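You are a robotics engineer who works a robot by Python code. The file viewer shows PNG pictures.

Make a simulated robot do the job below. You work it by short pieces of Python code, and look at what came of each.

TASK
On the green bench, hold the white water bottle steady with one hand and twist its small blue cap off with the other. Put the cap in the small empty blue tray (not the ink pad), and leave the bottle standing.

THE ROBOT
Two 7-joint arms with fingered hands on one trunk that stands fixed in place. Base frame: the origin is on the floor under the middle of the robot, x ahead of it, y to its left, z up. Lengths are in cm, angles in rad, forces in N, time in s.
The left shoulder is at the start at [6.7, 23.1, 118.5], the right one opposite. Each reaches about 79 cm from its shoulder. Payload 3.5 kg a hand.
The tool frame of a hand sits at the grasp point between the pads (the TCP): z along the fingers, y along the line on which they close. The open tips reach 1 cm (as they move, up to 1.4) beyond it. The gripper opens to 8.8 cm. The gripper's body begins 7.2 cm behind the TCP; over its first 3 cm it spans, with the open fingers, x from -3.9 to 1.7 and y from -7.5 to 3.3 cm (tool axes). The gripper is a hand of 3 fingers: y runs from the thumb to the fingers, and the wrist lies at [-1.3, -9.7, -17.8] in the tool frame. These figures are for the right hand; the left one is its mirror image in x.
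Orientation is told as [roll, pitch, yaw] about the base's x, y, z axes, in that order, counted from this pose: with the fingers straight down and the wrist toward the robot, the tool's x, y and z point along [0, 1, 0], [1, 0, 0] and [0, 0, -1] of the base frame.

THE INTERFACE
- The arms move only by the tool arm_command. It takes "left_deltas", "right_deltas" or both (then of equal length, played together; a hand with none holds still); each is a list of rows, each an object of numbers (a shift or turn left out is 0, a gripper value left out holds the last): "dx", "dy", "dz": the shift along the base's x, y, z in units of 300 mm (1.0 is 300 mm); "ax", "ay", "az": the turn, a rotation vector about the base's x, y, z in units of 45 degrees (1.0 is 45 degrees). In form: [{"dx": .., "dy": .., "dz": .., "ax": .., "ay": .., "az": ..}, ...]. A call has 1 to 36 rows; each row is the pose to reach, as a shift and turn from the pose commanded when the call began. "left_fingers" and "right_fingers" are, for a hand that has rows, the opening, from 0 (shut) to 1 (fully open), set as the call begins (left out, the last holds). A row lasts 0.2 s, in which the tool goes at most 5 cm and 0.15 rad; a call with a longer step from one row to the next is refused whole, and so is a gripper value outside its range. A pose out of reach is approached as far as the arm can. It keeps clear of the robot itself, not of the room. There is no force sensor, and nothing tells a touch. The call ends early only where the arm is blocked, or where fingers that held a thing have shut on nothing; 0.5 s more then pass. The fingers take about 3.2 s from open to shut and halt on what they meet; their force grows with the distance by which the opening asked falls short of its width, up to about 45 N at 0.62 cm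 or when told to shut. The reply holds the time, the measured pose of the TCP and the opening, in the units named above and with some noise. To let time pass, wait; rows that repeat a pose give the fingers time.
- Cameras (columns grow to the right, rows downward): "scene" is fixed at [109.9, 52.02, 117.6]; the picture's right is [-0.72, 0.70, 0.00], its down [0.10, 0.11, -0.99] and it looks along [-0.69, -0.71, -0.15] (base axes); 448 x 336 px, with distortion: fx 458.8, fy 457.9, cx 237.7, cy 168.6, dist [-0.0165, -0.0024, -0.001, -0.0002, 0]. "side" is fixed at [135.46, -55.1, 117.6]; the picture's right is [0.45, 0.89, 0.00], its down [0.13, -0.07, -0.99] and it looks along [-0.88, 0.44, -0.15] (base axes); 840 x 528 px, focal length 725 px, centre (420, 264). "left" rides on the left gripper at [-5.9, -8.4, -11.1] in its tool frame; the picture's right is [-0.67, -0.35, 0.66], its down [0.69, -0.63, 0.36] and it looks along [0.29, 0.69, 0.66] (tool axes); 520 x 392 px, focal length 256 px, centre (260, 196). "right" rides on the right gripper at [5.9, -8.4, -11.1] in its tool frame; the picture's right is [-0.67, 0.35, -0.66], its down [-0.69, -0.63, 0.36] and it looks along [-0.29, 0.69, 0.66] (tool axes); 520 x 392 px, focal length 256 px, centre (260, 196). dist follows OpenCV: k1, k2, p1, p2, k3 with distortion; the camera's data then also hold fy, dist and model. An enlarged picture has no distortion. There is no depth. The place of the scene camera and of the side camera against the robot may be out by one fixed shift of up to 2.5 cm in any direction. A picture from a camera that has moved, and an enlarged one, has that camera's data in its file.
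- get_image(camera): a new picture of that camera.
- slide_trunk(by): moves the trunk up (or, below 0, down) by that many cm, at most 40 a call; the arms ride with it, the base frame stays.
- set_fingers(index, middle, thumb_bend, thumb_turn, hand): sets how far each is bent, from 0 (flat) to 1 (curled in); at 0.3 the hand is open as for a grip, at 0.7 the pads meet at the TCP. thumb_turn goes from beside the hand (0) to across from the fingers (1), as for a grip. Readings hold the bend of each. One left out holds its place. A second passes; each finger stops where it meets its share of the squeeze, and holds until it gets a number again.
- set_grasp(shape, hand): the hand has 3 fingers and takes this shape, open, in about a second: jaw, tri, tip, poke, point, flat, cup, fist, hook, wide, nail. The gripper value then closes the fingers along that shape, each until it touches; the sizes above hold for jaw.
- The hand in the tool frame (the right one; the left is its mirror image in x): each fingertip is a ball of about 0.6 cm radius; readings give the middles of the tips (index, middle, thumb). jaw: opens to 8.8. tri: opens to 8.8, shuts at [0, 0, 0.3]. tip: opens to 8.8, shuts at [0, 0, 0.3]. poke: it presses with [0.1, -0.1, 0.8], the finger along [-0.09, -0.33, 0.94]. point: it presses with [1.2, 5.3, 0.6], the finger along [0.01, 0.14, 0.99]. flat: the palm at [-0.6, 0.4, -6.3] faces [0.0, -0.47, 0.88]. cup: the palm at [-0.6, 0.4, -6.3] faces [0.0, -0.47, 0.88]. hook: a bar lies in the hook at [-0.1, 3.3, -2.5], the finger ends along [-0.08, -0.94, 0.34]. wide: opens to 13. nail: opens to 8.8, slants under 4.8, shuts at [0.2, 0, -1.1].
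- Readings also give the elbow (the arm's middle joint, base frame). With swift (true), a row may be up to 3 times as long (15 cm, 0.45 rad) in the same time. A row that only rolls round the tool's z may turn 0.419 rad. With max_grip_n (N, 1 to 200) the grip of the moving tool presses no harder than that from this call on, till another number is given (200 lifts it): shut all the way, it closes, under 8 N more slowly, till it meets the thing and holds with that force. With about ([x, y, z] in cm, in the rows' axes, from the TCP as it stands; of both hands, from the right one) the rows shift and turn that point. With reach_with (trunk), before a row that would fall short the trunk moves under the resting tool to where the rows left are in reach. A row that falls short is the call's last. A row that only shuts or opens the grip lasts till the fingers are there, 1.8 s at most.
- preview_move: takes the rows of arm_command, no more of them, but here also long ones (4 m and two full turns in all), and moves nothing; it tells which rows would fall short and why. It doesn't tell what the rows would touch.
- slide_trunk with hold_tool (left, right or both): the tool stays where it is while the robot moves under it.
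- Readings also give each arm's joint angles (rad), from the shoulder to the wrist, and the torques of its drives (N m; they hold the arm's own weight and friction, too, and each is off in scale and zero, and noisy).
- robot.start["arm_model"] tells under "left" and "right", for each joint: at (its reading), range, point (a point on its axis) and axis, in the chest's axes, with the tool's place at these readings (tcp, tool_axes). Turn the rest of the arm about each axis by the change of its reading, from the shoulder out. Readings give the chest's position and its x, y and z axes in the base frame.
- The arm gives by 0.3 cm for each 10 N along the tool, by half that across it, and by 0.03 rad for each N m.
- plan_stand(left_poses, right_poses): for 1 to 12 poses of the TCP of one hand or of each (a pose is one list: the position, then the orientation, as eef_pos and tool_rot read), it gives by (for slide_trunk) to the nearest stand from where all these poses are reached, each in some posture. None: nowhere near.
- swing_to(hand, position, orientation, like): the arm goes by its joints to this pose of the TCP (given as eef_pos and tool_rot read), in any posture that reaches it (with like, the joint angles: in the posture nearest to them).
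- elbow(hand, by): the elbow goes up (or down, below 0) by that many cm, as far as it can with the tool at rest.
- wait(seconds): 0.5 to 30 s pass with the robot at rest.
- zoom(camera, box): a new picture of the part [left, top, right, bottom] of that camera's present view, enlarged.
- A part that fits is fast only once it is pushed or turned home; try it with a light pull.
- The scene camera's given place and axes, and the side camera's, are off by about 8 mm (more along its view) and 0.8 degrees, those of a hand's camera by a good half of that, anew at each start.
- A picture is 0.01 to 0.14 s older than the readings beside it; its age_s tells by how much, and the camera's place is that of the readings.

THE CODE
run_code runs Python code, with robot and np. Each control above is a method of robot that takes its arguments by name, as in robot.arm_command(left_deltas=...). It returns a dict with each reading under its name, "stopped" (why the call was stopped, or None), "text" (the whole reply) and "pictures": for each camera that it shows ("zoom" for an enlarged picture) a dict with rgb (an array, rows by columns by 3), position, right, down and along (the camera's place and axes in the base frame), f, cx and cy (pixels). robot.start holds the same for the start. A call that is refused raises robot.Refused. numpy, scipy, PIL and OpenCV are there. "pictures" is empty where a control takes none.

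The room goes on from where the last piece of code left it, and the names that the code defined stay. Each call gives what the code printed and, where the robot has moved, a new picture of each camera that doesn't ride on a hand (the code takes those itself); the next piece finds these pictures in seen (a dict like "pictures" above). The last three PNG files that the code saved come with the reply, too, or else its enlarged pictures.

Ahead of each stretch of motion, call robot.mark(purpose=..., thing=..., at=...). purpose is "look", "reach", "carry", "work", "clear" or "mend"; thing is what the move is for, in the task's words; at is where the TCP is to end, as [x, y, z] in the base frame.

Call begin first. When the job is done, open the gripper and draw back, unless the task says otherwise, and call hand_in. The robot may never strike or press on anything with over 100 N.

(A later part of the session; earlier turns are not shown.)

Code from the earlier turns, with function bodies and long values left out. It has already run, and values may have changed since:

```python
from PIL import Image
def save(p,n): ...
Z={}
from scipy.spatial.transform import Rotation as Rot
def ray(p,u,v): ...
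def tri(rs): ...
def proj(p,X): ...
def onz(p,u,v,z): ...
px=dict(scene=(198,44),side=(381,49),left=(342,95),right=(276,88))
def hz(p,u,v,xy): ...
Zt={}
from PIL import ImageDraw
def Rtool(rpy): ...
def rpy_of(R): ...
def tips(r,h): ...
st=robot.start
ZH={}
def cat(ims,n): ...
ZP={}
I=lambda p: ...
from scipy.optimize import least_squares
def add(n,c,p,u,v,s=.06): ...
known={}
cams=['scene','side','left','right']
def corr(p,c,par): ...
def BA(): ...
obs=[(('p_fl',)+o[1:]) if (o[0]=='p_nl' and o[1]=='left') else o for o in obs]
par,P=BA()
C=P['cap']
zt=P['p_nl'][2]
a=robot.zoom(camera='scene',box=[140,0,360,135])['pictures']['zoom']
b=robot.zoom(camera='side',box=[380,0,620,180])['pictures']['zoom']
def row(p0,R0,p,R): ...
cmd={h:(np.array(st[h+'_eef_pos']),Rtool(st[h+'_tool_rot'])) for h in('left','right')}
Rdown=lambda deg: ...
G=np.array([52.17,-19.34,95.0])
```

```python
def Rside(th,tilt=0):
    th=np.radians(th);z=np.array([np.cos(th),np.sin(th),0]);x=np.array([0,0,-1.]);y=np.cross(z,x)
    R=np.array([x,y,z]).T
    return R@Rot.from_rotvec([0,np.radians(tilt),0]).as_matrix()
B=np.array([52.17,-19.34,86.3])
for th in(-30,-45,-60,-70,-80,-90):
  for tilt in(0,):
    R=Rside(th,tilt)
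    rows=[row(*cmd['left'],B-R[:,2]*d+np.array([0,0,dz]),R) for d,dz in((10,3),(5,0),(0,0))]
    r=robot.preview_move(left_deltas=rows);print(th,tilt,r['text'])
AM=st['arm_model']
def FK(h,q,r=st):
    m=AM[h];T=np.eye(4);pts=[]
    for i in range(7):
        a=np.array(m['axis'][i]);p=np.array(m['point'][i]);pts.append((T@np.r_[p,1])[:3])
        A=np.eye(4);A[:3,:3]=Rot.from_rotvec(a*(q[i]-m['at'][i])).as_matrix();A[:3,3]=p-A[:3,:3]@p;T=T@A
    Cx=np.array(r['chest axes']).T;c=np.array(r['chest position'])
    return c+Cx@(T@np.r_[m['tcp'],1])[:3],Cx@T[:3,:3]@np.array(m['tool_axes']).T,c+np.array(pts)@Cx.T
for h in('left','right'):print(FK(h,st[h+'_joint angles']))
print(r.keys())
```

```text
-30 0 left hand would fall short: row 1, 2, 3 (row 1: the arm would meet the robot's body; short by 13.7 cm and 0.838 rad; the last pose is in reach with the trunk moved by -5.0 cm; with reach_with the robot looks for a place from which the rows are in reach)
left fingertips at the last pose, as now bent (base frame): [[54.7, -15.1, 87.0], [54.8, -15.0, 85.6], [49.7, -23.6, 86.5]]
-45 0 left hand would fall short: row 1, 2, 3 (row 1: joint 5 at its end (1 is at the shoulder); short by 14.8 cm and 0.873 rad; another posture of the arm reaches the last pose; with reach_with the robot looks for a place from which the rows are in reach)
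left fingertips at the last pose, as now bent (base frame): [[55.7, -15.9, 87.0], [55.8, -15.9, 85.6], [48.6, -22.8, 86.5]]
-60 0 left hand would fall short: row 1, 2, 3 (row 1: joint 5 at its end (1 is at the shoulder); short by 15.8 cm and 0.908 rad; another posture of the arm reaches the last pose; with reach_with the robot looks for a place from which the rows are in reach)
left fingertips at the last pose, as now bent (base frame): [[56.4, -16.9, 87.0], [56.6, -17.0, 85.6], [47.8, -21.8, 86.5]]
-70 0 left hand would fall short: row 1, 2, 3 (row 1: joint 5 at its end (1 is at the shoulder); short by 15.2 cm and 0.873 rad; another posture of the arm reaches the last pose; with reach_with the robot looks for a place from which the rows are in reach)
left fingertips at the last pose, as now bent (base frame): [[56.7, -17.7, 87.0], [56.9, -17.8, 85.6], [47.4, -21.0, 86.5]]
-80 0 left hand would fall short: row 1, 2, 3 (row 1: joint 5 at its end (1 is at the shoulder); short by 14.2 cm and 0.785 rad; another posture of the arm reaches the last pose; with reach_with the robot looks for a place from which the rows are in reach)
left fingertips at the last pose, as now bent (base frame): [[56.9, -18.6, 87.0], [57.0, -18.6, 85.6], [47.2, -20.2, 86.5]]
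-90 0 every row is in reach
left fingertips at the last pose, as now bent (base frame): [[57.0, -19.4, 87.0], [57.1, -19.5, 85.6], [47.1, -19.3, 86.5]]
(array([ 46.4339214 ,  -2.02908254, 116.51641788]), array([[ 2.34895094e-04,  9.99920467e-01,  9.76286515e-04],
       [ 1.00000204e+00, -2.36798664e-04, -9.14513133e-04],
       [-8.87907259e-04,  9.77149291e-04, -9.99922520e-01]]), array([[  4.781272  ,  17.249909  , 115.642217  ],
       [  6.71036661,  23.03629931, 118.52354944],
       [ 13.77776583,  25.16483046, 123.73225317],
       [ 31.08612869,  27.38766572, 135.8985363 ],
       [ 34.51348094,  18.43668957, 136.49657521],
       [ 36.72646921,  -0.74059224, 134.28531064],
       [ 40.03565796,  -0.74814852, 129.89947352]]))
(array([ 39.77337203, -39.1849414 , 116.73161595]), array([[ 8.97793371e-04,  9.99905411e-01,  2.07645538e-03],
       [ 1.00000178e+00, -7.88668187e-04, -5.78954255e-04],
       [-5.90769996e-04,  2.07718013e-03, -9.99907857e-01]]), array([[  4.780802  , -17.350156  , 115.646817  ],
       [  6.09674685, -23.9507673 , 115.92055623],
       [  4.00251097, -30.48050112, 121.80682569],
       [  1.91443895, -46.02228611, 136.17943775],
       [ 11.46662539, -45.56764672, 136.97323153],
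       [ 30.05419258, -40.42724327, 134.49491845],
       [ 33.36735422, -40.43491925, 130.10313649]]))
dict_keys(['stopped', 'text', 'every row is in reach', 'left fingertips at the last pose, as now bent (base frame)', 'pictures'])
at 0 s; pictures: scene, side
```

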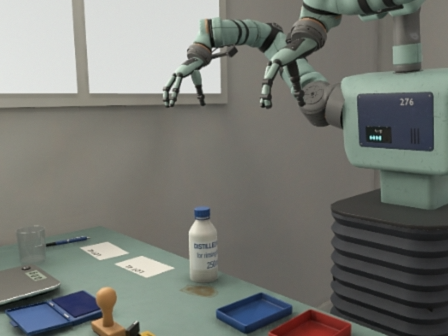

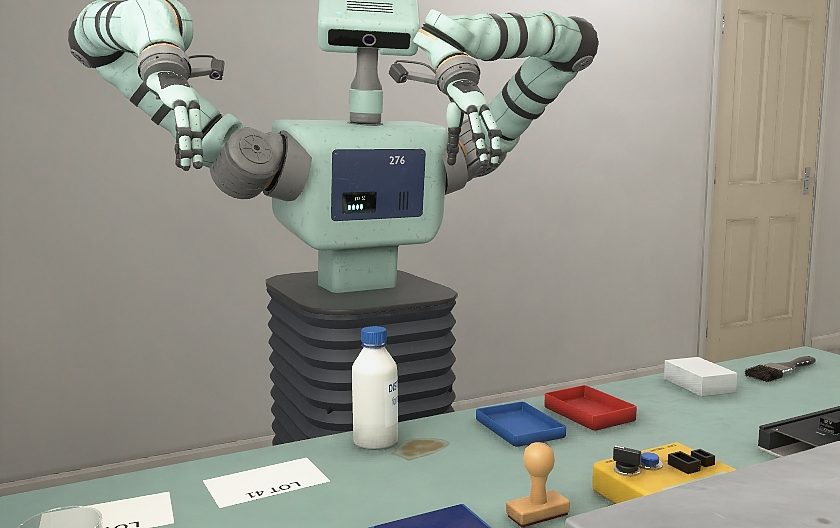

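```python
def IK(h,p,R,q0,w=1e-3,r=st,fix=None):
    rg=np.array(AM[h]['range'])
    def f(q):
        P_,R_,_=FK(h,q,r);e=np.r_[(P_-p)/10,Rot.from_matrix(R_@R.T).as_rotvec(),w*(q-q0)]
        if fix is not None:e=np.r_[e,q[fix[0]]-fix[1]]
        return e
    s=least_squares(f,np.clip(q0,rg[:,0]+.03,rg[:,1]-.03),bounds=(rg[:,0]+.02,rg[:,1]-.02),max_nfev=40)
    return s.x,np.linalg.norm(s.fun[:6])
np.set_printoptions(precision=2,suppress=True,linewidth=160)
ql=np.array(st['left_joint angles'])
for th in(-90,-75):
  for q1 in(.6,1.0,1.4,1.8):
    for w in([-2,1,-2],[1,-1,1],[0,1,0],[-2,-1,-1]):
        q,e=IK('left',B,Rside(th),np.r_[q1,.5,-1,1,w],fix=(0,q1))
        if e<.01:print(th,q,FK('left',q)[2][[3,5]].ravel())
from scipy.spatial.transform import Slerp
R=Rside(-90);q=ql
for s in np.linspace(0,1,16):
    p=cmd['left'][0]*(1-s)+s*(B-R[:,2]*10+[0,0,3]);Rs=Slerp([0,1],Rot.from_matrix([cmd['left'][1],R]))(s).as_matrix()
    q,e=IK('left',p,Rs,q,w=.02);print(round(s,2),q,round(e,3),FK('left',q)[2][[3,5]].ravel())
```

```text
-90 [ 0.6  -0.2  -0.42  1.01 -1.35  0.35  2.76] [19.6  14.99 90.35 42.48 -1.56 85.03]
-90 [ 0.6  -0.2  -0.42  1.01  1.97 -0.36 -0.2 ] [19.6  14.99 90.35 42.48 -1.56 85.04]
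-90 [ 1.    0.15 -1.32  1.03 -1.53 -0.47 -1.97] [29.31 21.24 96.52 42.48 -1.56 85.03]
-90 [ 1.    0.15 -1.32  1.03  1.37  0.47  0.93] [29.31 21.25 96.52 42.48 -1.56 85.04]
-90 [ 1.    0.15 -1.32  1.03  1.37  0.47  0.93] [29.31 21.25 96.52 42.48 -1.56 85.04]
-90 [ 1.    0.15 -1.32  1.03 -1.53 -0.47 -1.97] [29.31 21.24 96.52 42.48 -1.56 85.03]
-90 [ 1.4   0.1  -2.04  1.03 -0.77 -0.98 -1.66] [ 34.01  17.27 105.01  42.48  -1.56  85.03]
-90 [ 1.4   0.1  -2.04  1.03  1.85  0.98  0.96] [ 34.01  17.28 105.01  42.48  -1.56  85.04]
-90 [ 1.4   0.1  -2.04  1.03  1.85  0.98  0.96] [ 34.01  17.28 105.01  42.48  -1.56  85.04]
-90 [ 1.4   0.1  -2.04  1.03 -0.77 -0.98 -1.66] [ 34.01  17.27 105.01  42.48  -1.56  85.03]
-75 [ 0.6  -0.12 -0.74  1.11 -1.58 -0.26 -2.76] [19.61 16.7  89.83 38.21 -4.68 85.03]
-75 [ 0.6  -0.12 -0.74  1.11  1.43  0.26  0.25] [19.61 16.7  89.83 38.21 -4.68 85.04]
-75 [ 0.6  -0.12 -0.74  1.11  1.43  0.26  0.25] [19.61 16.7  89.83 38.21 -4.68 85.04]
-75 [ 0.6  -0.12 -0.74  1.11 -1.58 -0.26 -2.76] [19.61 16.7  89.83 38.21 -4.68 85.03]
-75 [ 1.    0.11 -1.41  1.12 -0.87 -0.82 -2.39] [28.86 20.1  96.19 38.21 -4.67 85.03]
-75 [ 1.    0.11 -1.41  1.12  1.85  0.82  0.32] [28.86 20.1  96.19 38.21 -4.68 85.04]
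-75 [ 1.    0.11 -1.41  1.12  1.85  0.82  0.32] [28.86 20.1  96.19 38.21 -4.68 85.04]
-75 [ 1.    0.11 -1.41  1.12 -0.87 -0.82 -2.39] [28.86 20.1  96.19 38.21 -4.67 85.03]
-75 [ 1.4   0.05 -2.02  1.12 -0.31 -1.23 -1.89] [ 33.47  15.71 104.72  38.21  -4.67  85.03]
-75 [ 1.4   0.05 -2.02  1.12  2.15  1.23  0.57] [ 33.47  15.71 104.72  38.21  -4.68  85.04]
-75 [ 1.4   0.05 -2.02  1.12  2.15  1.23  0.57] [ 33.47  15.71 104.72  38.21  -4.68  85.04]
-75 [ 1.4   0.05 -2.02  1.12 -0.31 -1.23 -1.89] [ 33.47  15.71 104.72  38.21  -4.67  85.03]
0.0 [ 2.25  0.73 -1.5   1.78 -2.13  1.69 -2.1 ] 0.0 [ 31.26  27.26 135.69  37.01  -0.84 133.96]
0.07 [ 2.16  0.76 -1.46  1.83 -2.18  1.6  -1.99] 0.0 [ 32.27  28.75 133.68  37.37   0.53 131.94]
0.13 [ 2.07  0.79 -1.43  1.88 -2.23  1.52 -1.88] 0.0 [ 33.12  30.17 131.49  37.74   1.86 129.72]
0.2 [ 1.97  0.81 -1.39  1.93 -2.3   1.43 -1.77] 0.0 [ 33.82  31.5  129.12  38.1    3.14 127.32]
0.27 [ 1.87  0.83 -1.37  1.97 -2.37  1.35 -1.66] 0.0 [ 34.35  32.73 126.55  38.47   4.35 124.74]
0.33 [ 1.77  0.83 -1.34  1.99 -2.46  1.26 -1.56] 0.0 [ 34.69  33.84 123.77  38.83   5.47 121.98]
0.4 [ 1.66  0.84 -1.31  2.01 -2.55  1.17 -1.47] 0.0 [ 34.81  34.82 120.76  39.19   6.47 119.06]
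0.47 [ 1.54  0.83 -1.28  2.01 -2.65  1.08 -1.38] 0.0 [ 34.67  35.63 117.5   39.56   7.35 116.  ]
0.53 [ 1.42  0.81 -1.25  2.   -2.76  0.98 -1.3 ] 0.0 [ 34.22  36.23 114.02  39.92   8.09 112.8 ]
0.6 [ 1.25  0.76 -1.15  1.97 -2.84  0.9  -1.3 ] 0.002 [ 33.11  36.5  109.14  40.32   8.69 109.49]
0.67 [ 0.95  0.6  -0.87  1.91 -2.84  0.89 -1.59] 0.01 [ 29.57  34.97 100.22  40.85   9.2  106.09]
0.73 [ 0.81  0.51 -0.79  1.85 -2.84  0.77 -1.65] 0.001 [ 26.96  33.6   96.25  41.03   9.35 102.54]
0.8 [ 0.74  0.46 -0.78  1.77 -2.8   0.59 -1.63] 0.0 [25.28 32.74 94.27 41.38  9.41 98.96]
0.87 [ 0.69  0.42 -0.79  1.67 -2.72  0.38 -1.61] 0.0 [24.14 31.86 92.99 41.75  9.28 95.34]
0.93 [ 0.68  0.39 -0.83  1.55 -2.63  0.16 -1.57] 0.0 [23.71 31.01 92.39 42.11  8.95 91.69]
1.0 [ 0.69  0.36 -0.88  1.42 -2.56 -0.08 -1.47] 0.0 [23.87 29.93 92.2  42.47  8.44 88.04]
at 0 s; pictures: none, as the robot has not moved
```

```python
qr=np.array(st['right_joint angles'])
sm=lambda s:(lambda t:t*t*(3-2*t))(np.clip(s,0,1))
B=np.array([52.17,-19.34,87.0]);RL=Rside(-80)
PL=B-RL[:,2]*8.5+[0,0,.3];PR=G+[0,0,5.0]
N=26
def slerp(Ra,Rb,s):return Slerp([0,1],Rot.from_matrix([Ra,Rb]))(float(np.clip(s,0,1))).as_matrix()
pl=[];pr=[]
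for i in range(1,N+1):
    t=i/N;s=sm(t)
    a=cmd['left'][0];m=np.array([48.5,-3.5,91.])
    pl.append(((1-s)**2*a+2*s*(1-s)*m+s*s*PL,slerp(cmd['left'][1],RL,sm(t/.92))))
    a=cmd['right'][0];m=np.array([49,-25,108.])
    pr.append(((1-s)**2*a+2*s*(1-s)*m+s*s*PR,slerp(cmd['right'][1],Rdown(-100),s)))
def body(h,q,r=st):
    p,R,J=FK(h,q,r);sx=1 if h=='right' else -1
    T=lambda v:p+R@(np.array(v)*[sx,1,1])
    caps=[(J[3],J[5],5.2),(J[5],T([-1.3,-4,-11]),4.2),(T([-1.3,-4,-11]),T([0,2,-6]),3),(T([0,2,-6]),T([0,5,0]),2),(T([0,-3,-7]),T([0,-5,0]),1.2),(T([5.9,-8.4,-11.1]),T([1,-6,-13]),2.3)]
    return np.array([np.r_[a+(b-a)*s,rad] for a,b,rad in caps for s in np.linspace(0,1,10)])
def gapLR(ql,qr,r=st):
    a=body('left',ql,r);b=body('right',qr,r)
    return (np.linalg.norm(a[:,None,:3]-b[None,:,:3],axis=2)-a[:,None,3]-b[None,:,3]).min()
q1=ql;q2=qr
for (p,R),(p2,R2) in zip(pl,pr):
    q1,e1=IK('left',p,R,q1,w=.02);q2,e2=IK('right',p2,R2,q2,w=.02)
    print(p,q1,round(e1,3),q2,round(e2,3),round(gapLR(q1,q2),1))
q1,e1=IK('left',B,RL,q1,w=.02)
for y in range(-100,151,10):
    q2,e2=IK('right',G,Rdown(y),q2,w=.02);print(y,q2,round(e2,3),FK('right',q2)[2][3],round(gapLR(q1,q2),1))
rows=lambda h,ps:[row(*cmd[h],p,R) for p,R in ps]
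print(robot.preview_move(left_deltas=rows('left',pl+[(B,RL)]*9),right_deltas=rows('right',pr+[(G,Rdown(y)) for y in(-100,-70,-40,-10,20,50,80,110,135)]))['text'])
```

```text
[ 46.7   -2.13 115.95] [ 2.24  0.73 -1.5   1.78 -2.14  1.68 -2.09] 0.0 [ 0.67  2.37 -0.42  2.09  2.34 -0.96  0.64] 0.0 21.5
[ 46.74  -2.17 115.33] [ 2.22  0.74 -1.49  1.8  -2.15  1.66 -2.06] 0.0 [ 0.63  2.38 -0.38  2.09  2.32 -0.94  0.69] 0.0 21.1
[ 46.81  -2.23 114.34] [ 2.18  0.76 -1.48  1.84 -2.18  1.63 -2.  ] 0.0 [ 0.57  2.4  -0.33  2.1   2.29 -0.92  0.75] 0.0 20.5
[ 46.91  -2.32 113.05] [ 2.13  0.77 -1.47  1.88 -2.22  1.59 -1.93] 0.0 [ 0.48  2.43 -0.27  2.11  2.25 -0.88  0.84] 0.0 19.7
[ 47.04  -2.44 111.5 ] [ 2.08  0.79 -1.46  1.92 -2.27  1.54 -1.85] 0.0 [ 0.38  2.49 -0.2   2.12  2.21 -0.83  0.94] 0.0 18.9
[ 47.18  -2.6  109.76] [ 2.01  0.8  -1.44  1.97 -2.33  1.49 -1.75] 0.0 [ 0.28  2.55 -0.13  2.13  2.17 -0.79  1.07] 0.0 18.0
[ 47.34  -2.81 107.87] [ 1.93  0.82 -1.43  2.01 -2.42  1.43 -1.65] 0.0 [ 0.19  2.55 -0.02  2.13  2.09 -0.84  1.28] 0.0 17.1
[ 47.52  -3.05 105.9 ] [ 1.84  0.83 -1.43  2.05 -2.51  1.37 -1.54] 0.0 [ 0.09  2.55  0.1   2.13  2.03 -0.92  1.49] 0.0 16.4
[ 47.72  -3.35 103.89] [ 1.74  0.83 -1.42  2.08 -2.63  1.31 -1.44] 0.0 [-0.04  2.55  0.24  2.11  2.   -1.02  1.69] 0.0 15.8
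[ 47.92  -3.69 101.9 ] [ 1.64  0.83 -1.4   2.09 -2.75  1.25 -1.34] 0.0 [-0.18  2.55  0.4   2.08  1.98 -1.15  1.89] 0.0 15.5
[48.14 -4.09 99.95] [ 1.68  0.84 -1.55  2.09 -2.84  1.08 -1.08] 0.011 [-0.35  2.55  0.58  2.04  1.99 -1.3   2.07] 0.0 15.5
[48.36 -4.53 98.1 ] [ 1.49  0.83 -1.41  2.04 -2.84  1.02 -1.16] 0.079 [-0.54  2.55  0.79  1.99  2.   -1.48  2.26] 0.001 15.3
[48.59 -5.02 96.37] [ 1.15  0.76 -1.12  1.99 -2.84  0.99 -1.42] 0.128 [-0.79  2.55  1.07  1.93  2.03 -1.71  2.46] 0.001 16.0
[48.83 -5.55 94.78] [ 0.79  0.56 -0.79  1.93 -2.84  0.95 -1.78] 0.145 [-1.13  2.55  1.46  1.88  2.03 -2.    2.68] 0.032 17.8
[49.06 -6.12 93.34] [ 0.52  0.27 -0.52  1.87 -2.84  0.91 -2.17] 0.125 [-1.13  2.55  1.44  1.89  2.01 -1.92  2.74] 0.133 17.9
[49.29 -6.7  92.08] [ 0.36  0.01 -0.37  1.83 -2.84  0.89 -2.46] 0.077 [-1.13  2.55  1.42  1.89  1.98 -1.84  2.79] 0.229 17.3
[49.51 -7.3  90.99] [ 0.28 -0.15 -0.28  1.79 -2.84  0.86 -2.61] 0.019 [-1.13  2.55  1.4   1.89  1.97 -1.77  2.84] 0.318 16.6
[49.72 -7.91 90.06] [ 0.26 -0.17 -0.28  1.73 -2.75  0.76 -2.63] 0.0 [-1.13  2.55  1.37  1.88  1.96 -1.7   2.89] 0.399 16.2
[49.92 -8.5  89.3 ] [ 0.25 -0.17 -0.29  1.66 -2.6   0.64 -2.67] 0.0 [-1.13  2.55  1.35  1.88  1.96 -1.64  2.94] 0.472 15.9
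[50.11 -9.06 88.69] [ 0.26 -0.16 -0.3   1.6  -2.45  0.54 -2.72] 0.0 [-1.13  2.55  1.34  1.88  1.96 -1.58  2.98] 0.537 15.7
[50.27 -9.58 88.22] [ 0.27 -0.15 -0.33  1.55 -2.29  0.46 -2.77] 0.0 [-1.13  2.55  1.32  1.86  1.97 -1.52  2.98] 0.593 15.6
[ 50.42 -10.04  87.86] [ 0.29 -0.13 -0.35  1.5  -2.15  0.39 -2.84] 0.0 [-1.13  2.55  1.3   1.85  1.98 -1.47  2.98] 0.64 15.4
[ 50.53 -10.43  87.6 ] [ 0.3  -0.12 -0.37  1.47 -2.04  0.34 -2.9 ] 0.0 [-1.13  2.55  1.29  1.84  2.   -1.43  2.98] 0.679 15.3
[ 50.62 -10.72  87.43] [ 0.31 -0.12 -0.38  1.45 -1.98  0.32 -2.93] 0.0 [-1.13  2.55  1.28  1.84  2.01 -1.4   2.98] 0.707 15.2
[ 50.68 -10.9   87.33] [ 0.32 -0.12 -0.38  1.44 -1.97  0.31 -2.94] 0.0 [-1.13  2.55  1.27  1.83  2.01 -1.38  2.98] 0.724 15.2
[ 50.69 -10.97  87.3 ] [ 0.32 -0.12 -0.38  1.43 -1.96  0.31 -2.94] 0.0 [-1.13  2.55  1.27  1.83  2.02 -1.38  2.98] 0.73 15.1
-100 [-1.13  2.55  1.13  1.88  1.88 -1.15  2.98] 0.823 [ 24.12 -42.37 128.25] 6.9
-90 [-1.13  2.55  1.13  1.93  1.74 -1.15  2.96] 0.775 [ 24.12 -42.37 128.25] 7.4
-80 [-1.13  2.55  1.12  1.95  1.65 -1.13  2.85] 0.725 [ 24.12 -42.38 128.24] 7.9
-70 [-1.13  2.55  1.11  1.96  1.55 -1.1   2.73] 0.669 [ 24.12 -42.4  128.21] 7.5
-60 [-1.13  2.55  1.1   1.97  1.47 -1.07  2.61] 0.609 [ 24.12 -42.41 128.19] 7.3
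-50 [-1.13  2.55  1.09  1.98  1.38 -1.02  2.49] 0.547 [ 24.12 -42.43 128.16] 7.1
-40 [-1.13  2.55  1.08  1.99  1.3  -0.97  2.37] 0.482 [ 24.12 -42.45 128.13] 6.8
-30 [-1.13  2.55  1.06  1.99  1.23 -0.91  2.24] 0.417 [ 24.11 -42.48 128.1 ] 6.4
-20 [-1.13  2.55  1.05  1.98  1.17 -0.85  2.1 ] 0.353 [ 24.11 -42.5  128.07] 6.0
-10 [-1.13  2.55  1.04  1.97  1.12 -0.77  1.95] 0.292 [ 24.11 -42.52 128.04] 5.7
0 [-1.13  2.55  1.02  1.95  1.1  -0.68  1.77] 0.237 [ 24.1  -42.54 128.01] 5.4
10 [-1.13  2.55  1.01  1.93  1.11 -0.58  1.56] 0.191 [ 24.1  -42.56 127.98] 5.2
20 [-1.13  2.55  1.    1.89  1.17 -0.46  1.3 ] 0.158 [ 24.09 -42.59 127.95] 5.1
30 [-1.13  2.55  0.98  1.86  1.35 -0.35  0.93] 0.144 [ 24.09 -42.61 127.91] 5.1
40 [-1.13  2.55  0.97  1.82  1.7  -0.28  0.4 ] 0.149 [ 24.08 -42.64 127.88] 5.0
50 [-1.13  2.55  0.95  1.78  2.19 -0.26 -0.23] 0.174 [ 24.08 -42.66 127.85] 4.8
60 [-1.13  2.55  0.95  1.75  2.59 -0.31 -0.74] 0.215 [ 24.07 -42.68 127.83] 4.8
70 [-1.13  2.55  0.94  1.73  2.82 -0.38 -1.07] 0.267 [ 24.07 -42.69 127.82] 4.8
80 [-1.13  2.55  0.95  1.72  2.84 -0.45 -1.2 ] 0.327 [ 24.07 -42.66 127.85] 4.8
90 [-1.13  2.55  0.97  1.71  2.84 -0.52 -1.31] 0.392 [ 24.08 -42.64 127.88] 4.9
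100 [-1.13  2.55  0.98  1.7   2.84 -0.58 -1.42] 0.459 [ 24.09 -42.62 127.91] 5.1
110 [-1.13  2.55  0.99  1.7   2.84 -0.65 -1.54] 0.525 [ 24.09 -42.6  127.93] 5.3
120 [-1.13  2.55  1.    1.69  2.84 -0.72 -1.66] 0.587 [ 24.09 -42.58 127.95] 4.9
130 [-1.13  2.55  1.01  1.69  2.84 -0.78 -1.79] 0.647 [ 24.1  -42.57 127.97] 4.6
140 [-1.13  2.55  1.01  1.68  2.84 -0.85 -1.92] 0.703 [ 24.1  -42.56 127.99] 4.5
150 [-1.13  2.55  1.02  1.68  2.84 -0.91 -2.05] 0.755 [ 24.1  -42.55 128.  ] 4.7
left hand would fall short: row 12, 13, 14, 15, 16, 17, 18, 19, 20, 21, 22, 23, 24, 25, 26, 27, 28, 29, 30, 31, 32, 33, 34, 35 (row 12: joint 5 at its end (1 is at the shoulder); short by 1.9 cm and 0.105 rad; another posture of the arm reaches the last pose; with reach_with the robot looks for a place from which the rows are in reach)
left fingertips at the last pose, as now bent (base frame): [[56.9, -18.6, 87.7], [57.0, -18.6, 86.3], [47.2, -20.2, 87.2]]
right fingertips at the last pose, as now bent (base frame): [[48.3, -16.1, 95.0], [49.2, -15.1, 94.9], [55.6, -22.8, 95.0]]
at 0 s; pictures: scene, side
```

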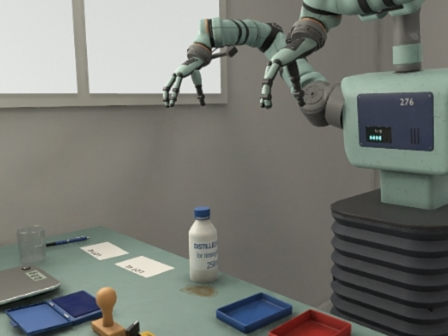

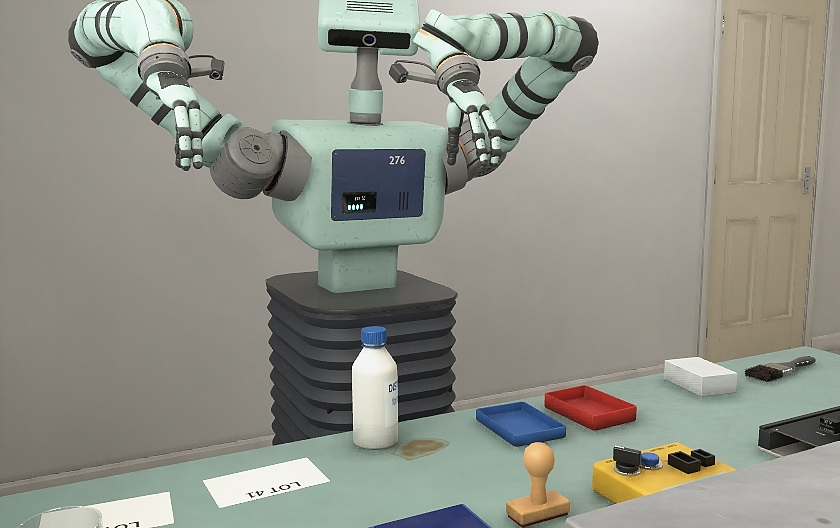

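```python
def IKe(h,p,R,q0,ez,r=st,bounded=False):
    def f(q):
        P_,R_,J=FK(h,q,r);return np.r_[(P_-p)/10,Rot.from_matrix(R_@R.T).as_rotvec(),1e-3*(q-q0),.003*(J[3][2]-ez)]
    s=least_squares(f,q0,max_nfev=60);return s.x,np.linalg.norm(s.fun[:6])
def swivel(h,q,r=st):
    J=FK(h,q,r)[2];S=J[1];u=J[5]-S;u/=np.linalg.norm(u);up=np.array([0,0,1.])-u*u[2];up/=np.linalg.norm(up);e=J[3]-S
    return np.degrees(np.arctan2(e@np.cross(u,up),e@up))
def IKs(h,p,R,q0,sw,r=st):
    def f(q):
        P_,R_,J=FK(h,q,r);return np.r_[(P_-p)/10,Rot.from_matrix(R_@R.T).as_rotvec(),1e-3*(q-q0),.002*(swivel(h,q,r)-sw)]
    s=least_squares(f,q0,max_nfev=60);return s.x,np.linalg.norm(s.fun[:6])
print(swivel('right',qr),swivel('left',ql))
for sw in(30,50,75,100):
    q0=qr
    for s in np.linspace(0,1,8):q0,e=IKs('right',cmd['right'][0]*(1-s)+s*G,Rdown(0),q0,swivel('right',qr)*(1-s)+s*sw)
    out={}
    for sg in(-1,1):
        q=q0
        for y in range(0,181,10):
            q,e=IKs('right',G,Rdown(sg*y),q,sw);out[sg*y]=(q,e)
    print('swivel',sw)
    for y in range(-120,181,30):print(y,out[y][0],round(out[y][1],3),FK('right',out[y][0])[2][3])
```

```text
59.32154494017954 -62.09326930380486
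swivel 30
-120 [-1.13  3.32  0.83  0.97  2.9  -2.02  3.36] 0.0 [ 32.4  -22.03 124.4 ]
-90 [-1.01  3.23  0.82  1.32  2.48 -1.67  2.97] 0.0 [ 31.19 -23.7  128.25]
-60 [-0.91  3.12  0.79  1.61  2.06 -1.33  2.65] 0.0 [ 29.72 -26.27 131.14]
-30 [-0.85  3.    0.72  1.81  1.63 -0.97  2.32] 0.0 [ 28.14 -29.59 132.89]
0 [-0.82  2.88  0.63  1.88  1.25 -0.56  1.91] 0.0 [ 26.75 -32.93 133.42]
30 [-0.85  2.81  0.58  1.79  1.84 -0.12  0.59] 0.0 [ 26.25 -35.21 132.71]
60 [-0.95  2.82  0.6   1.57  3.48 -0.52 -1.3 ] 0.0 [ 27.25 -35.66 130.79]
90 [-1.09  2.9   0.68  1.27  3.58 -1.08 -1.5 ] 0.0 [ 29.44 -34.09 127.75]
120 [-1.23  3.05  0.75  0.91  3.66 -1.65 -1.62] 0.0 [ 31.78 -30.6  123.74]
150 [-1.36  3.26  0.81  0.49  3.79 -2.25 -1.69] 0.0 [ 33.2  -25.52 118.77]
180 [-1.4   3.51  0.07  0.2   4.61 -2.74 -1.88] 0.014 [ 33.06 -20.78 115.12]
swivel 50
-120 [-1.27  3.23  1.16  0.96  2.73 -2.24  3.57] 0.0 [ 32.91 -24.85 122.  ]
-90 [-1.19  3.12  1.15  1.31  2.33 -1.95  3.16] 0.0 [ 32.06 -27.67 124.85]
-60 [-1.14  2.98  1.12  1.6   1.94 -1.65  2.77] 0.0 [ 30.7  -31.14 126.98]
-30 [-1.1   2.83  1.07  1.8   1.57 -1.29  2.33] 0.0 [ 28.8  -35.07 128.27]
0 [-1.09  2.7   1.01  1.86  1.31 -0.85  1.77] 0.0 [ 26.73 -38.63 128.66]
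30 [-1.12  2.63  0.98  1.78  1.61 -0.43  0.76] 0.0 [ 25.6  -40.63 128.15]
60 [-1.19  2.65  1.01  1.56  2.76 -0.57 -0.74] 0.0 [ 26.39 -40.42 126.73]
90 [-1.29  2.77  1.07  1.26  3.15 -1.1  -1.24] 0.0 [ 28.74 -37.9  124.49]
120 [-1.36  2.97  1.13  0.9   3.33 -1.68 -1.45] 0.0 [ 31.43 -33.21 121.52]
150 [-1.43  3.22  1.16  0.49  3.5  -2.29 -1.57] 0.0 [ 33.13 -26.61 117.83]
180 [-1.4   3.5   0.13  0.2   4.55 -2.74 -1.88] 0.014 [ 33.06 -20.78 115.12]
swivel 75
-120 [-1.47  3.2   1.59  0.96  2.64 -2.62  3.89] 0.0 [ 33.09 -26.98 117.95]
-90 [-1.47  3.07  1.59  1.31  2.23 -2.37  3.4 ] 0.0 [ 32.39 -30.69 119.11]
-60 [-1.49  2.92  1.59  1.6   1.83 -2.06  2.88] 0.0 [ 30.99 -34.85 119.99]
-30 [-1.53  2.76  1.6   1.79  1.48 -1.67  2.31] 0.0 [ 28.75 -39.21 120.53]
0 [-1.58  2.61  1.61  1.85  1.3  -1.21  1.65] 0.0 [ 26.12 -42.84 120.73]
30 [-1.63  2.54  1.64  1.77  1.52 -0.81  0.75] 0.0 [ 24.58 -44.56 120.57]
60 [-1.64  2.58  1.65  1.55  2.21 -0.83 -0.32] 0.0 [ 25.32 -43.84 120.  ]
90 [-1.62  2.72  1.64  1.25  2.7  -1.25 -0.93] 0.0 [ 27.92 -40.66 119.07]
120 [-1.58  2.93  1.62  0.9   2.97 -1.8  -1.23] 0.0 [ 30.98 -35.11 117.82]
150 [-1.54  3.2   1.61  0.49  3.18 -2.41 -1.41] 0.0 [ 33.   -27.41 116.28]
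180 [-1.5   3.42  1.55  0.2   3.4  -2.96 -1.53] 0.014 [ 33.06 -20.8  115.23]
swivel 100
-120 [-1.59  3.21  1.85  0.97  2.9  -3.14  4.36] 0.004 [ 32.93 -27.49 115.36]
-90 [-1.74  3.12  2.02  1.31  2.53 -3.14  3.97] 0.0 [ 31.88 -31.19 112.89]
-60 [-1.84  2.99  2.06  1.6   1.77 -2.5   2.99] 0.0 [ 30.22 -35.43 112.11]
-30 [-1.94  2.85  2.12  1.8   1.38 -2.02  2.26] 0.0 [ 27.72 -39.81 111.82]
0 [-2.06  2.73  2.21  1.87  1.24 -1.54  1.53] 0.0 [ 24.93 -43.33 111.79]
30 [-2.12  2.67  2.28  1.78  1.45 -1.19  0.71] 0.0 [ 23.43 -44.89 112.  ]
60 [-2.07  2.69  2.27  1.57  1.94 -1.18 -0.12] 0.0 [ 24.38 -44.09 112.38]
90 [-1.93  2.8   2.19  1.26  2.38 -1.52 -0.69] 0.0 [ 27.25 -40.87 112.93]
120 [-1.78  2.98  2.11  0.9   2.68 -2.02 -1.02] 0.0 [ 30.58 -35.28 113.64]
150 [-1.64  3.22  2.06  0.49  2.93 -2.61 -1.21] 0.0 [ 32.85 -27.51 114.54]
180 [-1.46  3.43  1.17  0.2   4.26 -3.46 -1.07] 0.014 [ 33.06 -20.76 115.18]
at 0 s; pictures: none, as the robot has not moved
```

```python
qg,e=IK('left',PL,RL,np.array([1.0,.4,-1.3,1.4,-1.3,-.5,-2.2]),fix=(0,.95));print(qg,e)
for s in np.linspace(0,1,9):
    p,R,J=FK('left',ql*(1-s)+s*qg);print(round(s,2),p,np.degrees(rpy_of(R)),Rot.from_matrix(R@cmd['left'][1].T).as_rotvec())
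def leftpath(qg,N=26):
    p0,R0,_=FK('left',ql);out=[]
    for i in range(1,N+1):
        s=sm(i/N);p,R,_=FK('left',ql*(1-s)+s*qg);out.append((p+(1-s)*(cmd['left'][0]-p0),R))
    out[-1]=(PL,RL);return out
for q1v in(.7,.85,1.0,1.2):
    qg,e=IK('left',PL,RL,np.array([1.0,.4,-1.3,1.4,-1.3,-.5,-2.2]),fix=(0,q1v))
    print(q1v,qg,robot.preview_move(left_deltas=rows('left',leftpath(qg)+[(B,RL)]))['text'].split('\n')[0])
pr=[]
for i in range(1,N+1):
    s=sm(i/N);a=cmd['right'][0];m=np.array([48,-27,108.])
    pr.append(((1-s)**2*a+2*s*(1-s)*m+s*s*PR,slerp(cmd['right'][1],Rdown(-55),s)))
print(robot.preview_move(right_deltas=rows('right',pr+[(G,Rdown(y)) for y in(-55,-40,-10,20,50,80,110,125,135)]))['text'])
```

```text
[ 0.95  0.43 -1.41  1.46 -0.95 -0.75 -2.37] 1.5740261796092074e-06
0.0 [ 46.43  -2.03 116.52] [-0.05 -0.06 -0.01] [ 0. -0. -0.]
0.12 [ 46.43  -5.68 110.47] [ -8.29   7.99 -12.47] [-0.13  0.15 -0.21]
0.25 [ 45.55  -9.36 105.56] [-21.34  11.79 -23.58] [-0.32  0.28 -0.37]
0.38 [ 44.58 -12.72 102.03] [-36.57  10.88 -31.34] [-0.57  0.35 -0.47]
0.5 [ 44.3  -15.34  99.64] [-51.67   6.76 -33.6 ] [-0.84  0.37 -0.49]
0.62 [ 45.11 -16.75  97.72] [-65.52   1.96 -29.58] [-1.11  0.32 -0.44]
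0.75 [ 46.93 -16.58  95.43] [-77.39  -1.2  -19.93] [-1.34  0.22 -0.31]
0.88 [ 49.12 -14.63  92.06] [-86.06  -1.65  -6.17] [-1.5   0.06 -0.11]
1.0 [ 50.69 -10.97  87.3 ] [-90.  -0.  10.] [-1.57 -0.14  0.14]
0.7 [ 0.7   0.34 -1.06  1.45 -1.14 -0.43 -2.68] every row is in reach
0.85 [ 0.85  0.4  -1.28  1.46 -1.03 -0.63 -2.48] every row is in reach
1.0 [ 1.    0.44 -1.48  1.46 -0.9  -0.81 -2.32] every row is in reach
1.2 [ 1.2   0.42 -1.75  1.46 -0.72 -1.04 -2.09] every row is in reach
every row is in reach
right fingertips at the last pose, as now bent (base frame): [[48.3, -16.1, 95.0], [49.2, -15.1, 94.9], [55.6, -22.8, 95.0]]
at 0 s; pictures: scene, side
```

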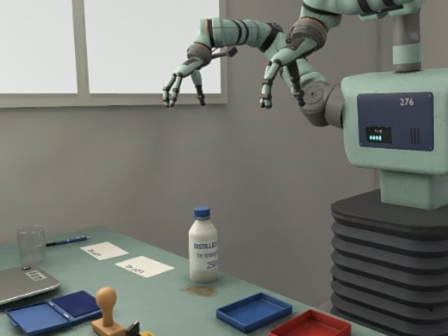

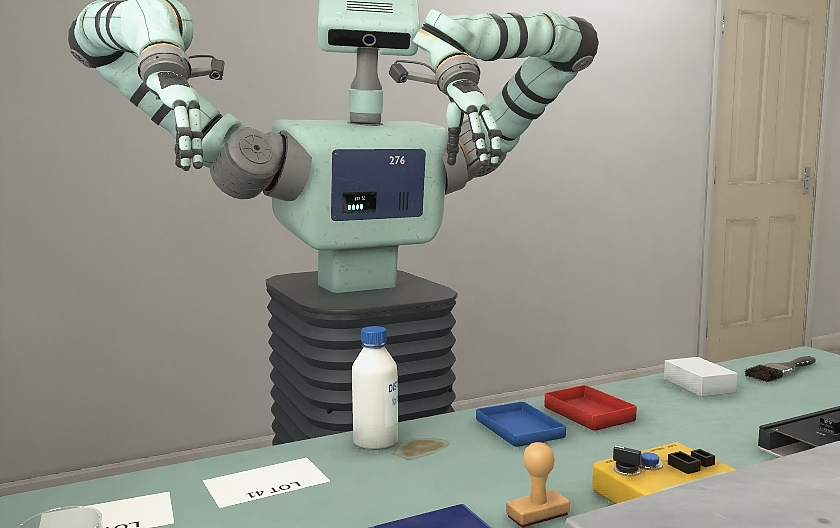

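```python
N=22
def lp(bump):
    out=[]
    for i in range(1,N+1):
        s=sm(i/N);a=cmd['left'][0];m=np.array([47.5,-6,96.])
        out.append(((1-s)**2*a+2*s*(1-s)*m+s*s*PL,Rtool(np.radians([-90*s,0,10*s-bump*4*s*(1-s)]))))
    return out
def steps(h,ps):
    ps=[cmd[h]]+ps
    return max(np.linalg.norm(a[0]-b[0]) for a,b in zip(ps,ps[1:])),max(Rot.from_matrix(a[1]@b[1].T).magnitude() for a,b in zip(ps,ps[1:]))
for bump in(0,10,20,30,40):
    ps=lp(bump);q=ql;m5=0;dq=0
    for p,R in ps:
        qn,e=IK('left',p,R,q,w=.02);m5=min(m5,qn[4]);dq=max(dq,np.abs(qn-q).max());q=qn
    print(bump,steps('left',ps),round(m5,2),round(dq,2),q,IK('left',B,RL,q,w=.02),robot.preview_move(left_deltas=rows('left',ps+[(B,RL)]))['text'].split('\n')[0],
      min(np.linalg.norm((p+R@np.array(t))[:2]-B[:2]) for p,R in ps for t in st['left_fingertips']))
```

```text
0 (np.float64(2.1930127076908073), 0.10746135186210735) -2.84 0.47 [ 0.31 -0.15 -0.36  1.43 -1.97  0.34 -2.98] (array([ 0.59, -0.12, -0.66,  1.12, -1.88, -0.09, -2.59]), np.float64(0.003078617340392761)) left hand would fall short: row 11, 12, 13, 14, 15, 16, 17, 18, 19, 20, 21, 22, 23 (row 11: joint 5 at its end (1 is at the shoulder); short by 0.9 cm and 0.052 rad; another posture of the arm reaches the last pose; with reach_with the robot looks for a place from which the rows are in reach) 9.637660504500042
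10 (np.float64(2.1930127076908073), 0.10786510834496485) -2.84 0.35 [ 0.43  0.08 -0.63  1.44 -2.69  0.06 -1.81] (array([ 0.56, -0.16, -0.59,  1.12, -2.73, -0.04, -1.85]), np.float64(0.00022764395153275784)) left hand would fall short: row 14 (row 14: joint 5 at its end (1 is at the shoulder); short by 1.4 cm and 0.087 rad; another posture of the arm reaches the last pose; with reach_with the robot looks for a place from which the rows are in reach) 9.637660504500042
20 (np.float64(2.1930127076908073), 0.10962120172179642) -2.84 0.12 [ 0.44  0.09 -0.64  1.44 -2.84  0.05 -1.65] (array([ 0.56, -0.17, -0.58,  1.12, -2.84, -0.04, -1.74]), np.float64(0.00024652852930654584)) every row is in reach 9.63303124848251
30 (np.float64(2.1930127076908073), 0.11878836143426862) -2.55 0.13 [ 0.43  0.08 -0.62  1.44 -2.55  0.06 -1.97] (array([ 0.57, -0.16, -0.6 ,  1.12, -2.57, -0.05, -2.  ]), np.float64(0.00022209209100498844)) every row is in reach 9.279093738519663
40 (np.float64(2.1930127076908073), 0.13502028496064916) -2.25 0.26 [ 0.41  0.05 -0.59  1.44 -2.25  0.09 -2.3 ] (array([ 0.58, -0.14, -0.62,  1.12, -2.24, -0.06, -2.29]), np.float64(0.000359676848557502)) every row is in reach 8.718080542681221
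at 0 s; pictures: scene, side
```

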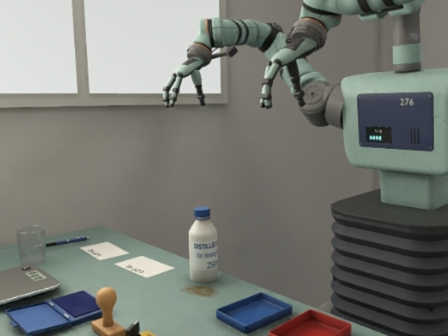

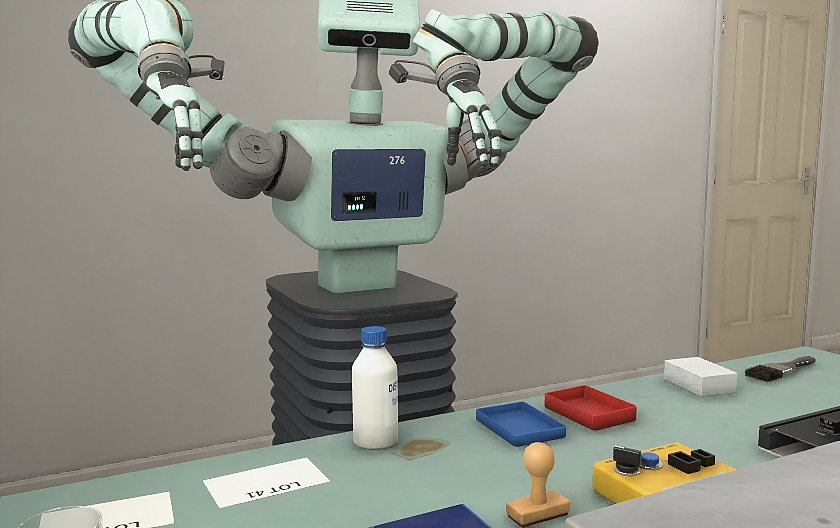

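```python
pl=lp(30);pr=[]
for i in range(1,N+1):
    s=sm(i/N);a=cmd['right'][0];m=np.array([48,-27,108.])
    pr.append(((1-s)**2*a+2*s*(1-s)*m+s*s*PR,slerp(cmd['right'][1],Rdown(-55),s)))
def move(left=None,right=None,**kw):
    global last
    a={}
    if left:a['left_deltas']=rows('left',left)
    if right:a['right_deltas']=rows('right',right)
    last=robot.arm_command(**a,**kw)
    if left:cmd['left']=(np.array(left[-1][0]),left[-1][1])
    if right:cmd['right']=(np.array(right[-1][0]),right[-1][1])
    print(last['text']);print('STOPPED',last['stopped']);return last
t=robot.preview_move(left_deltas=rows('left',pl),right_deltas=rows('right',pr))['text'];print(t)
if t.startswith('every'):
    robot.mark(purpose='reach',thing='white water bottle',at=[float(v) for v in B])
    move(pl,pr,right_fingers=0.62)
    L1=robot.get_image(camera='left')['pictures']['left'];R1=robot.get_image(camera='right')['pictures']['right']
    cat([I(L1),I(R1)],'a.png')
```

```text
every row is in reach
left fingertips at the last pose, as now bent (base frame): [[55.5, -10.2, 88.0], [55.6, -10.3, 86.6], [45.7, -11.8, 87.5]]
right fingertips at the last pose, as now bent (base frame): [[55.3, -23.0, 100.0], [54.2, -23.9, 99.9], [49.2, -15.2, 100.0]]
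time_s: 7.3
left_eef_pos: [50.5, -10.85, 87.46]
left_tool_rot: [-1.567, -0.002, 0.173]
left_finger_gap: 8.78
left_shape: jaw
left_bend: [0.3, 0.3, 0.3, 0.97]
left_fingertips: [[-0.55, 4.83, 0.16], [0.94, 5.07, 0.28], [-0.04, -5.03, 0.19]]
left_joint angles: [0.412, 0.08, -0.621, 1.477, -2.649, 0.091, -1.888]
left_joint torques: [9.33, -1.7, 1.62, 5.43, 0.01, -0.46, 0.0]
left_elbow: [15.85, 23.24, 87.09]
right_eef_pos: [52.16, -19.12, 100.01]
right_tool_rot: [0.001, 0.003, -0.958]
right_finger_gap: 5.76
right_shape: jaw
right_bend: [0.45, 0.45, 0.43, 0.99]
right_fingertips: [[0.51, 3.27, 0.38], [-0.94, 3.33, 0.3], [0.05, -3.35, 0.31]]
right_joint angles: [2.105, 0.904, -1.986, 1.848, 1.951, -1.716, 2.8]
right_joint torques: [14.27, 3.25, 5.12, -2.75, -0.25, -0.33, -0.04]
right_elbow: [31.64, -33.74, 131.16]
left joints allow a turn about the tool's z of: [1.396, -0.349]
right joints allow a turn about the tool's z of: [0.698, -3.142]
trunk travel left (down, up): [-23.6, 21.8]
chest position: [1.15, -0.16, 115.93]
chest axes: [[0.9916, 0.0001, -0.1293], [0.0, 1.0, 0.0005], [0.1293, -0.0005, 0.9916]]
STOPPED None
at 7 s; pictures: scene, side, a.png
```

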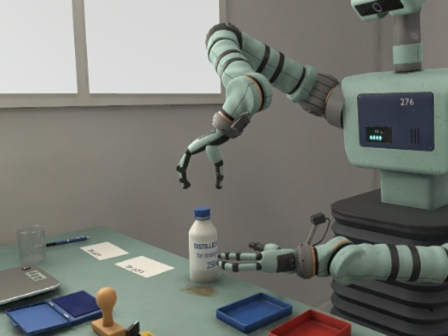

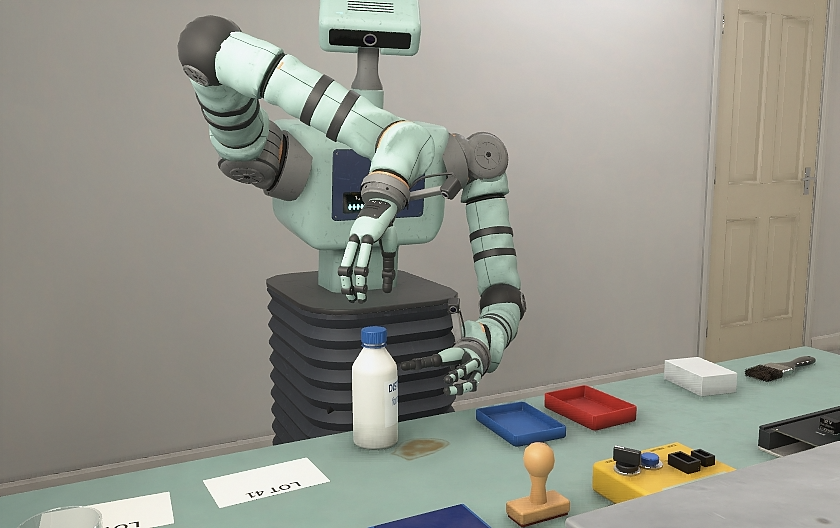

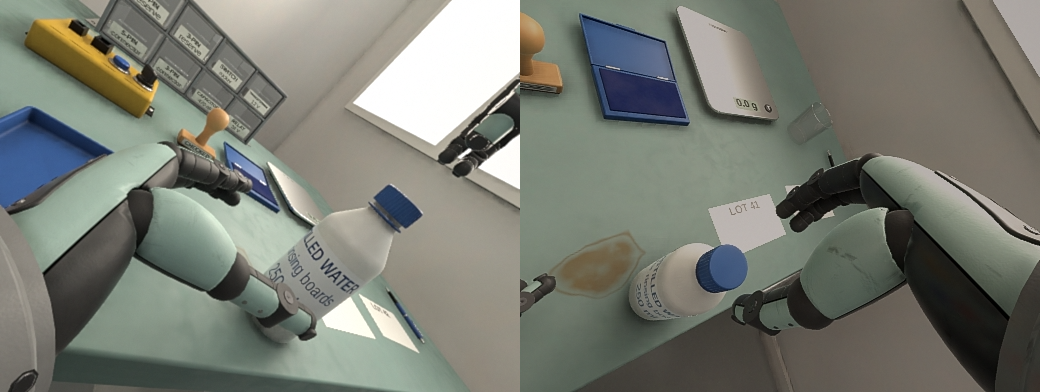

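```python
def circ(c,r,n=48):a=np.linspace(0,2*np.pi,n);return np.array(c)+np.c_[r*np.cos(a),r*np.sin(a),0*a]
def view(c,box,r=None,s=1,draw=True):
    p=robot.zoom(camera=c,box=box)['pictures']['zoom'];q=corr(p,c,par)
    im=I(p).resize((p['rgb'].shape[1]*s,p['rgb'].shape[0]*s),Image.LANCZOS);d=ImageDraw.Draw(im)
    if draw:
        for z,rad in((C[2],1.62),(C[2]-1.65,1.62),(90.05,2.9),(80.3,2.9)):
            for u,v in proj(q,circ([C[0],C[1],z],rad))*s:d.ellipse([u-1,v-1,u+1,v+1],fill='red')
        for h in('left','right'):
            for X in tips(r or last,h):
                u,v=proj(q,X)*s;k=abs(.6*q['f']/((X-q['position'])@q['along'])*s);d.ellipse([u-k,v-k,u+k,v+k],outline='yellow')
    return p,im
V={}
V['scene'],a=view('scene',[165,170,275,285],s=2);V['side'],b=view('side',[320,275,480,405])
V['left'],c=view('left',[335,160,455,260],s=1);V['right'],d=view('right',[140,220,260,330],s=1)
cat([a,b],'a.png');cat([c,d],'b.png')
print(V['right']['position'],R1['position'],V['left']['position'],L1['position'])
```

```text
[ 52.16  -8.89 111.11] [ 52.16  -8.89 111.11] [40.31 -1.52 93.43] [40.31 -1.52 93.43]
at 7 s; pictures: a.png, b.png
```

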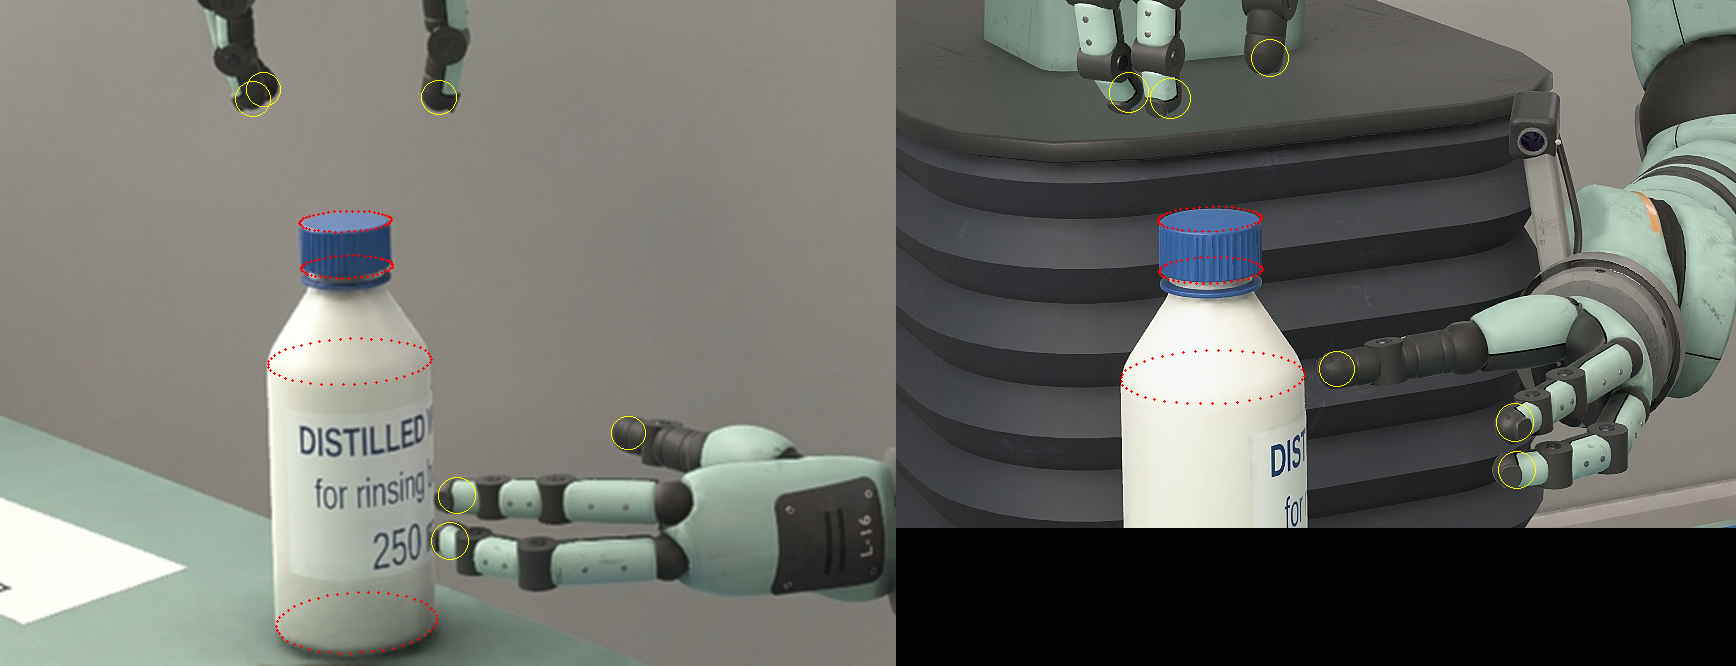

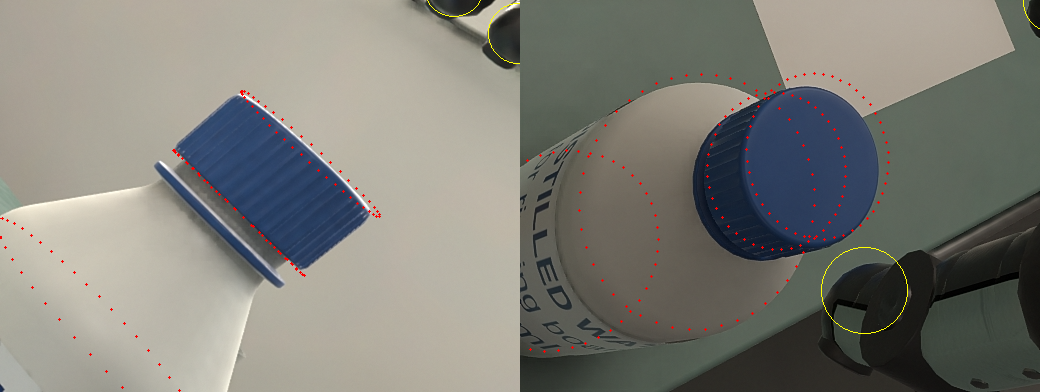

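```python
add('cap','right',V['right'],290,165);add('cap','left',V['left'],305,154)
add('p_fr','right',V['right'],0,0);obs.pop()
add('p_nr','right',V['right'],495,49)
for h in('left','right'):
    for i,X in enumerate(tips(last,h)):known[h+'b%d'%i]=X
add('leftb2','side',V['side'],1337-896,369,.1);add('rightb2','side',V['side'],1267-896,56,.1)
add('leftb2','scene',V['scene'],629/2,433/2,.1);add('rightb2','scene',V['scene'],438/2,94/2,.1)
par,P=BA();C=P['cap']
print(cmd['left'][0]-last['left_eef_pos'],cmd['right'][0]-last['right_eef_pos'])
```

```text
rms 0.4967522068924553 1.7166958487587343
scene [-0.13  0.38  0.69  0.01 -0.01  0.01]
side [ 0.39 -0.3   0.11 -0.   -0.01  0.01]
left [ 0.15  0.15 -0.38 -0.    0.    0.  ]
right [ 0.15 -0.47  0.07 -0.   -0.    0.  ]
sh [ 0.23  0.8  -0.74]
cap [ 52.21 -19.26  95.12] [0.06 0.04 0.05]
h_l [ 80.98 -20.78  81.14] [0.09 0.08 0.1 ]
h_r [ 80.96 -27.19  81.17] [0.08 0.09 0.11]
lid_l [ 88.18 -18.51  81.54] [0.09 0.09 0.11]
lid_r [ 88.16 -29.41  81.61] [0.09 0.1  0.11]
p_fl [ 60.4  -28.45  80.02] [0.08 0.06 0.07]
p_fr [ 61.03 -41.14  80.02] [0.09 0.07 0.08]
p_nl [ 52.85 -28.85  80.03] [0.09 0.06 0.07]
p_nr [ 53.47 -41.54  80.02] [0.09 0.07 0.07]
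q_fl [ 62.11 -45.96  80.02] [0.1  0.09 0.08]
q_fr [ 61.27 -58.65  80.02] [0.11 0.12 0.08]
q_nl [ 54.61 -45.38  80.02] [0.1  0.09 0.08]
q_nr [ 53.71 -58.17  80.02] [0.11 0.11 0.08]
stamp [ 78.01 -11.96  86.19] [0.09 0.08 0.1 ]
t_fl [62.34  3.46 81.49] [0.09 0.08 0.08]
t_fr [61.94 -4.01 81.5 ] [0.08 0.07 0.07]
t_nl [51.8   3.93 81.5 ] [0.09 0.08 0.07]
t_nr [51.45 -3.52 81.51] [0.08 0.07 0.07]
[ 0.19 -0.12 -0.16] [ 0.01 -0.22 -0.01]
at 7 s; pictures: none, as the robot has not moved
```

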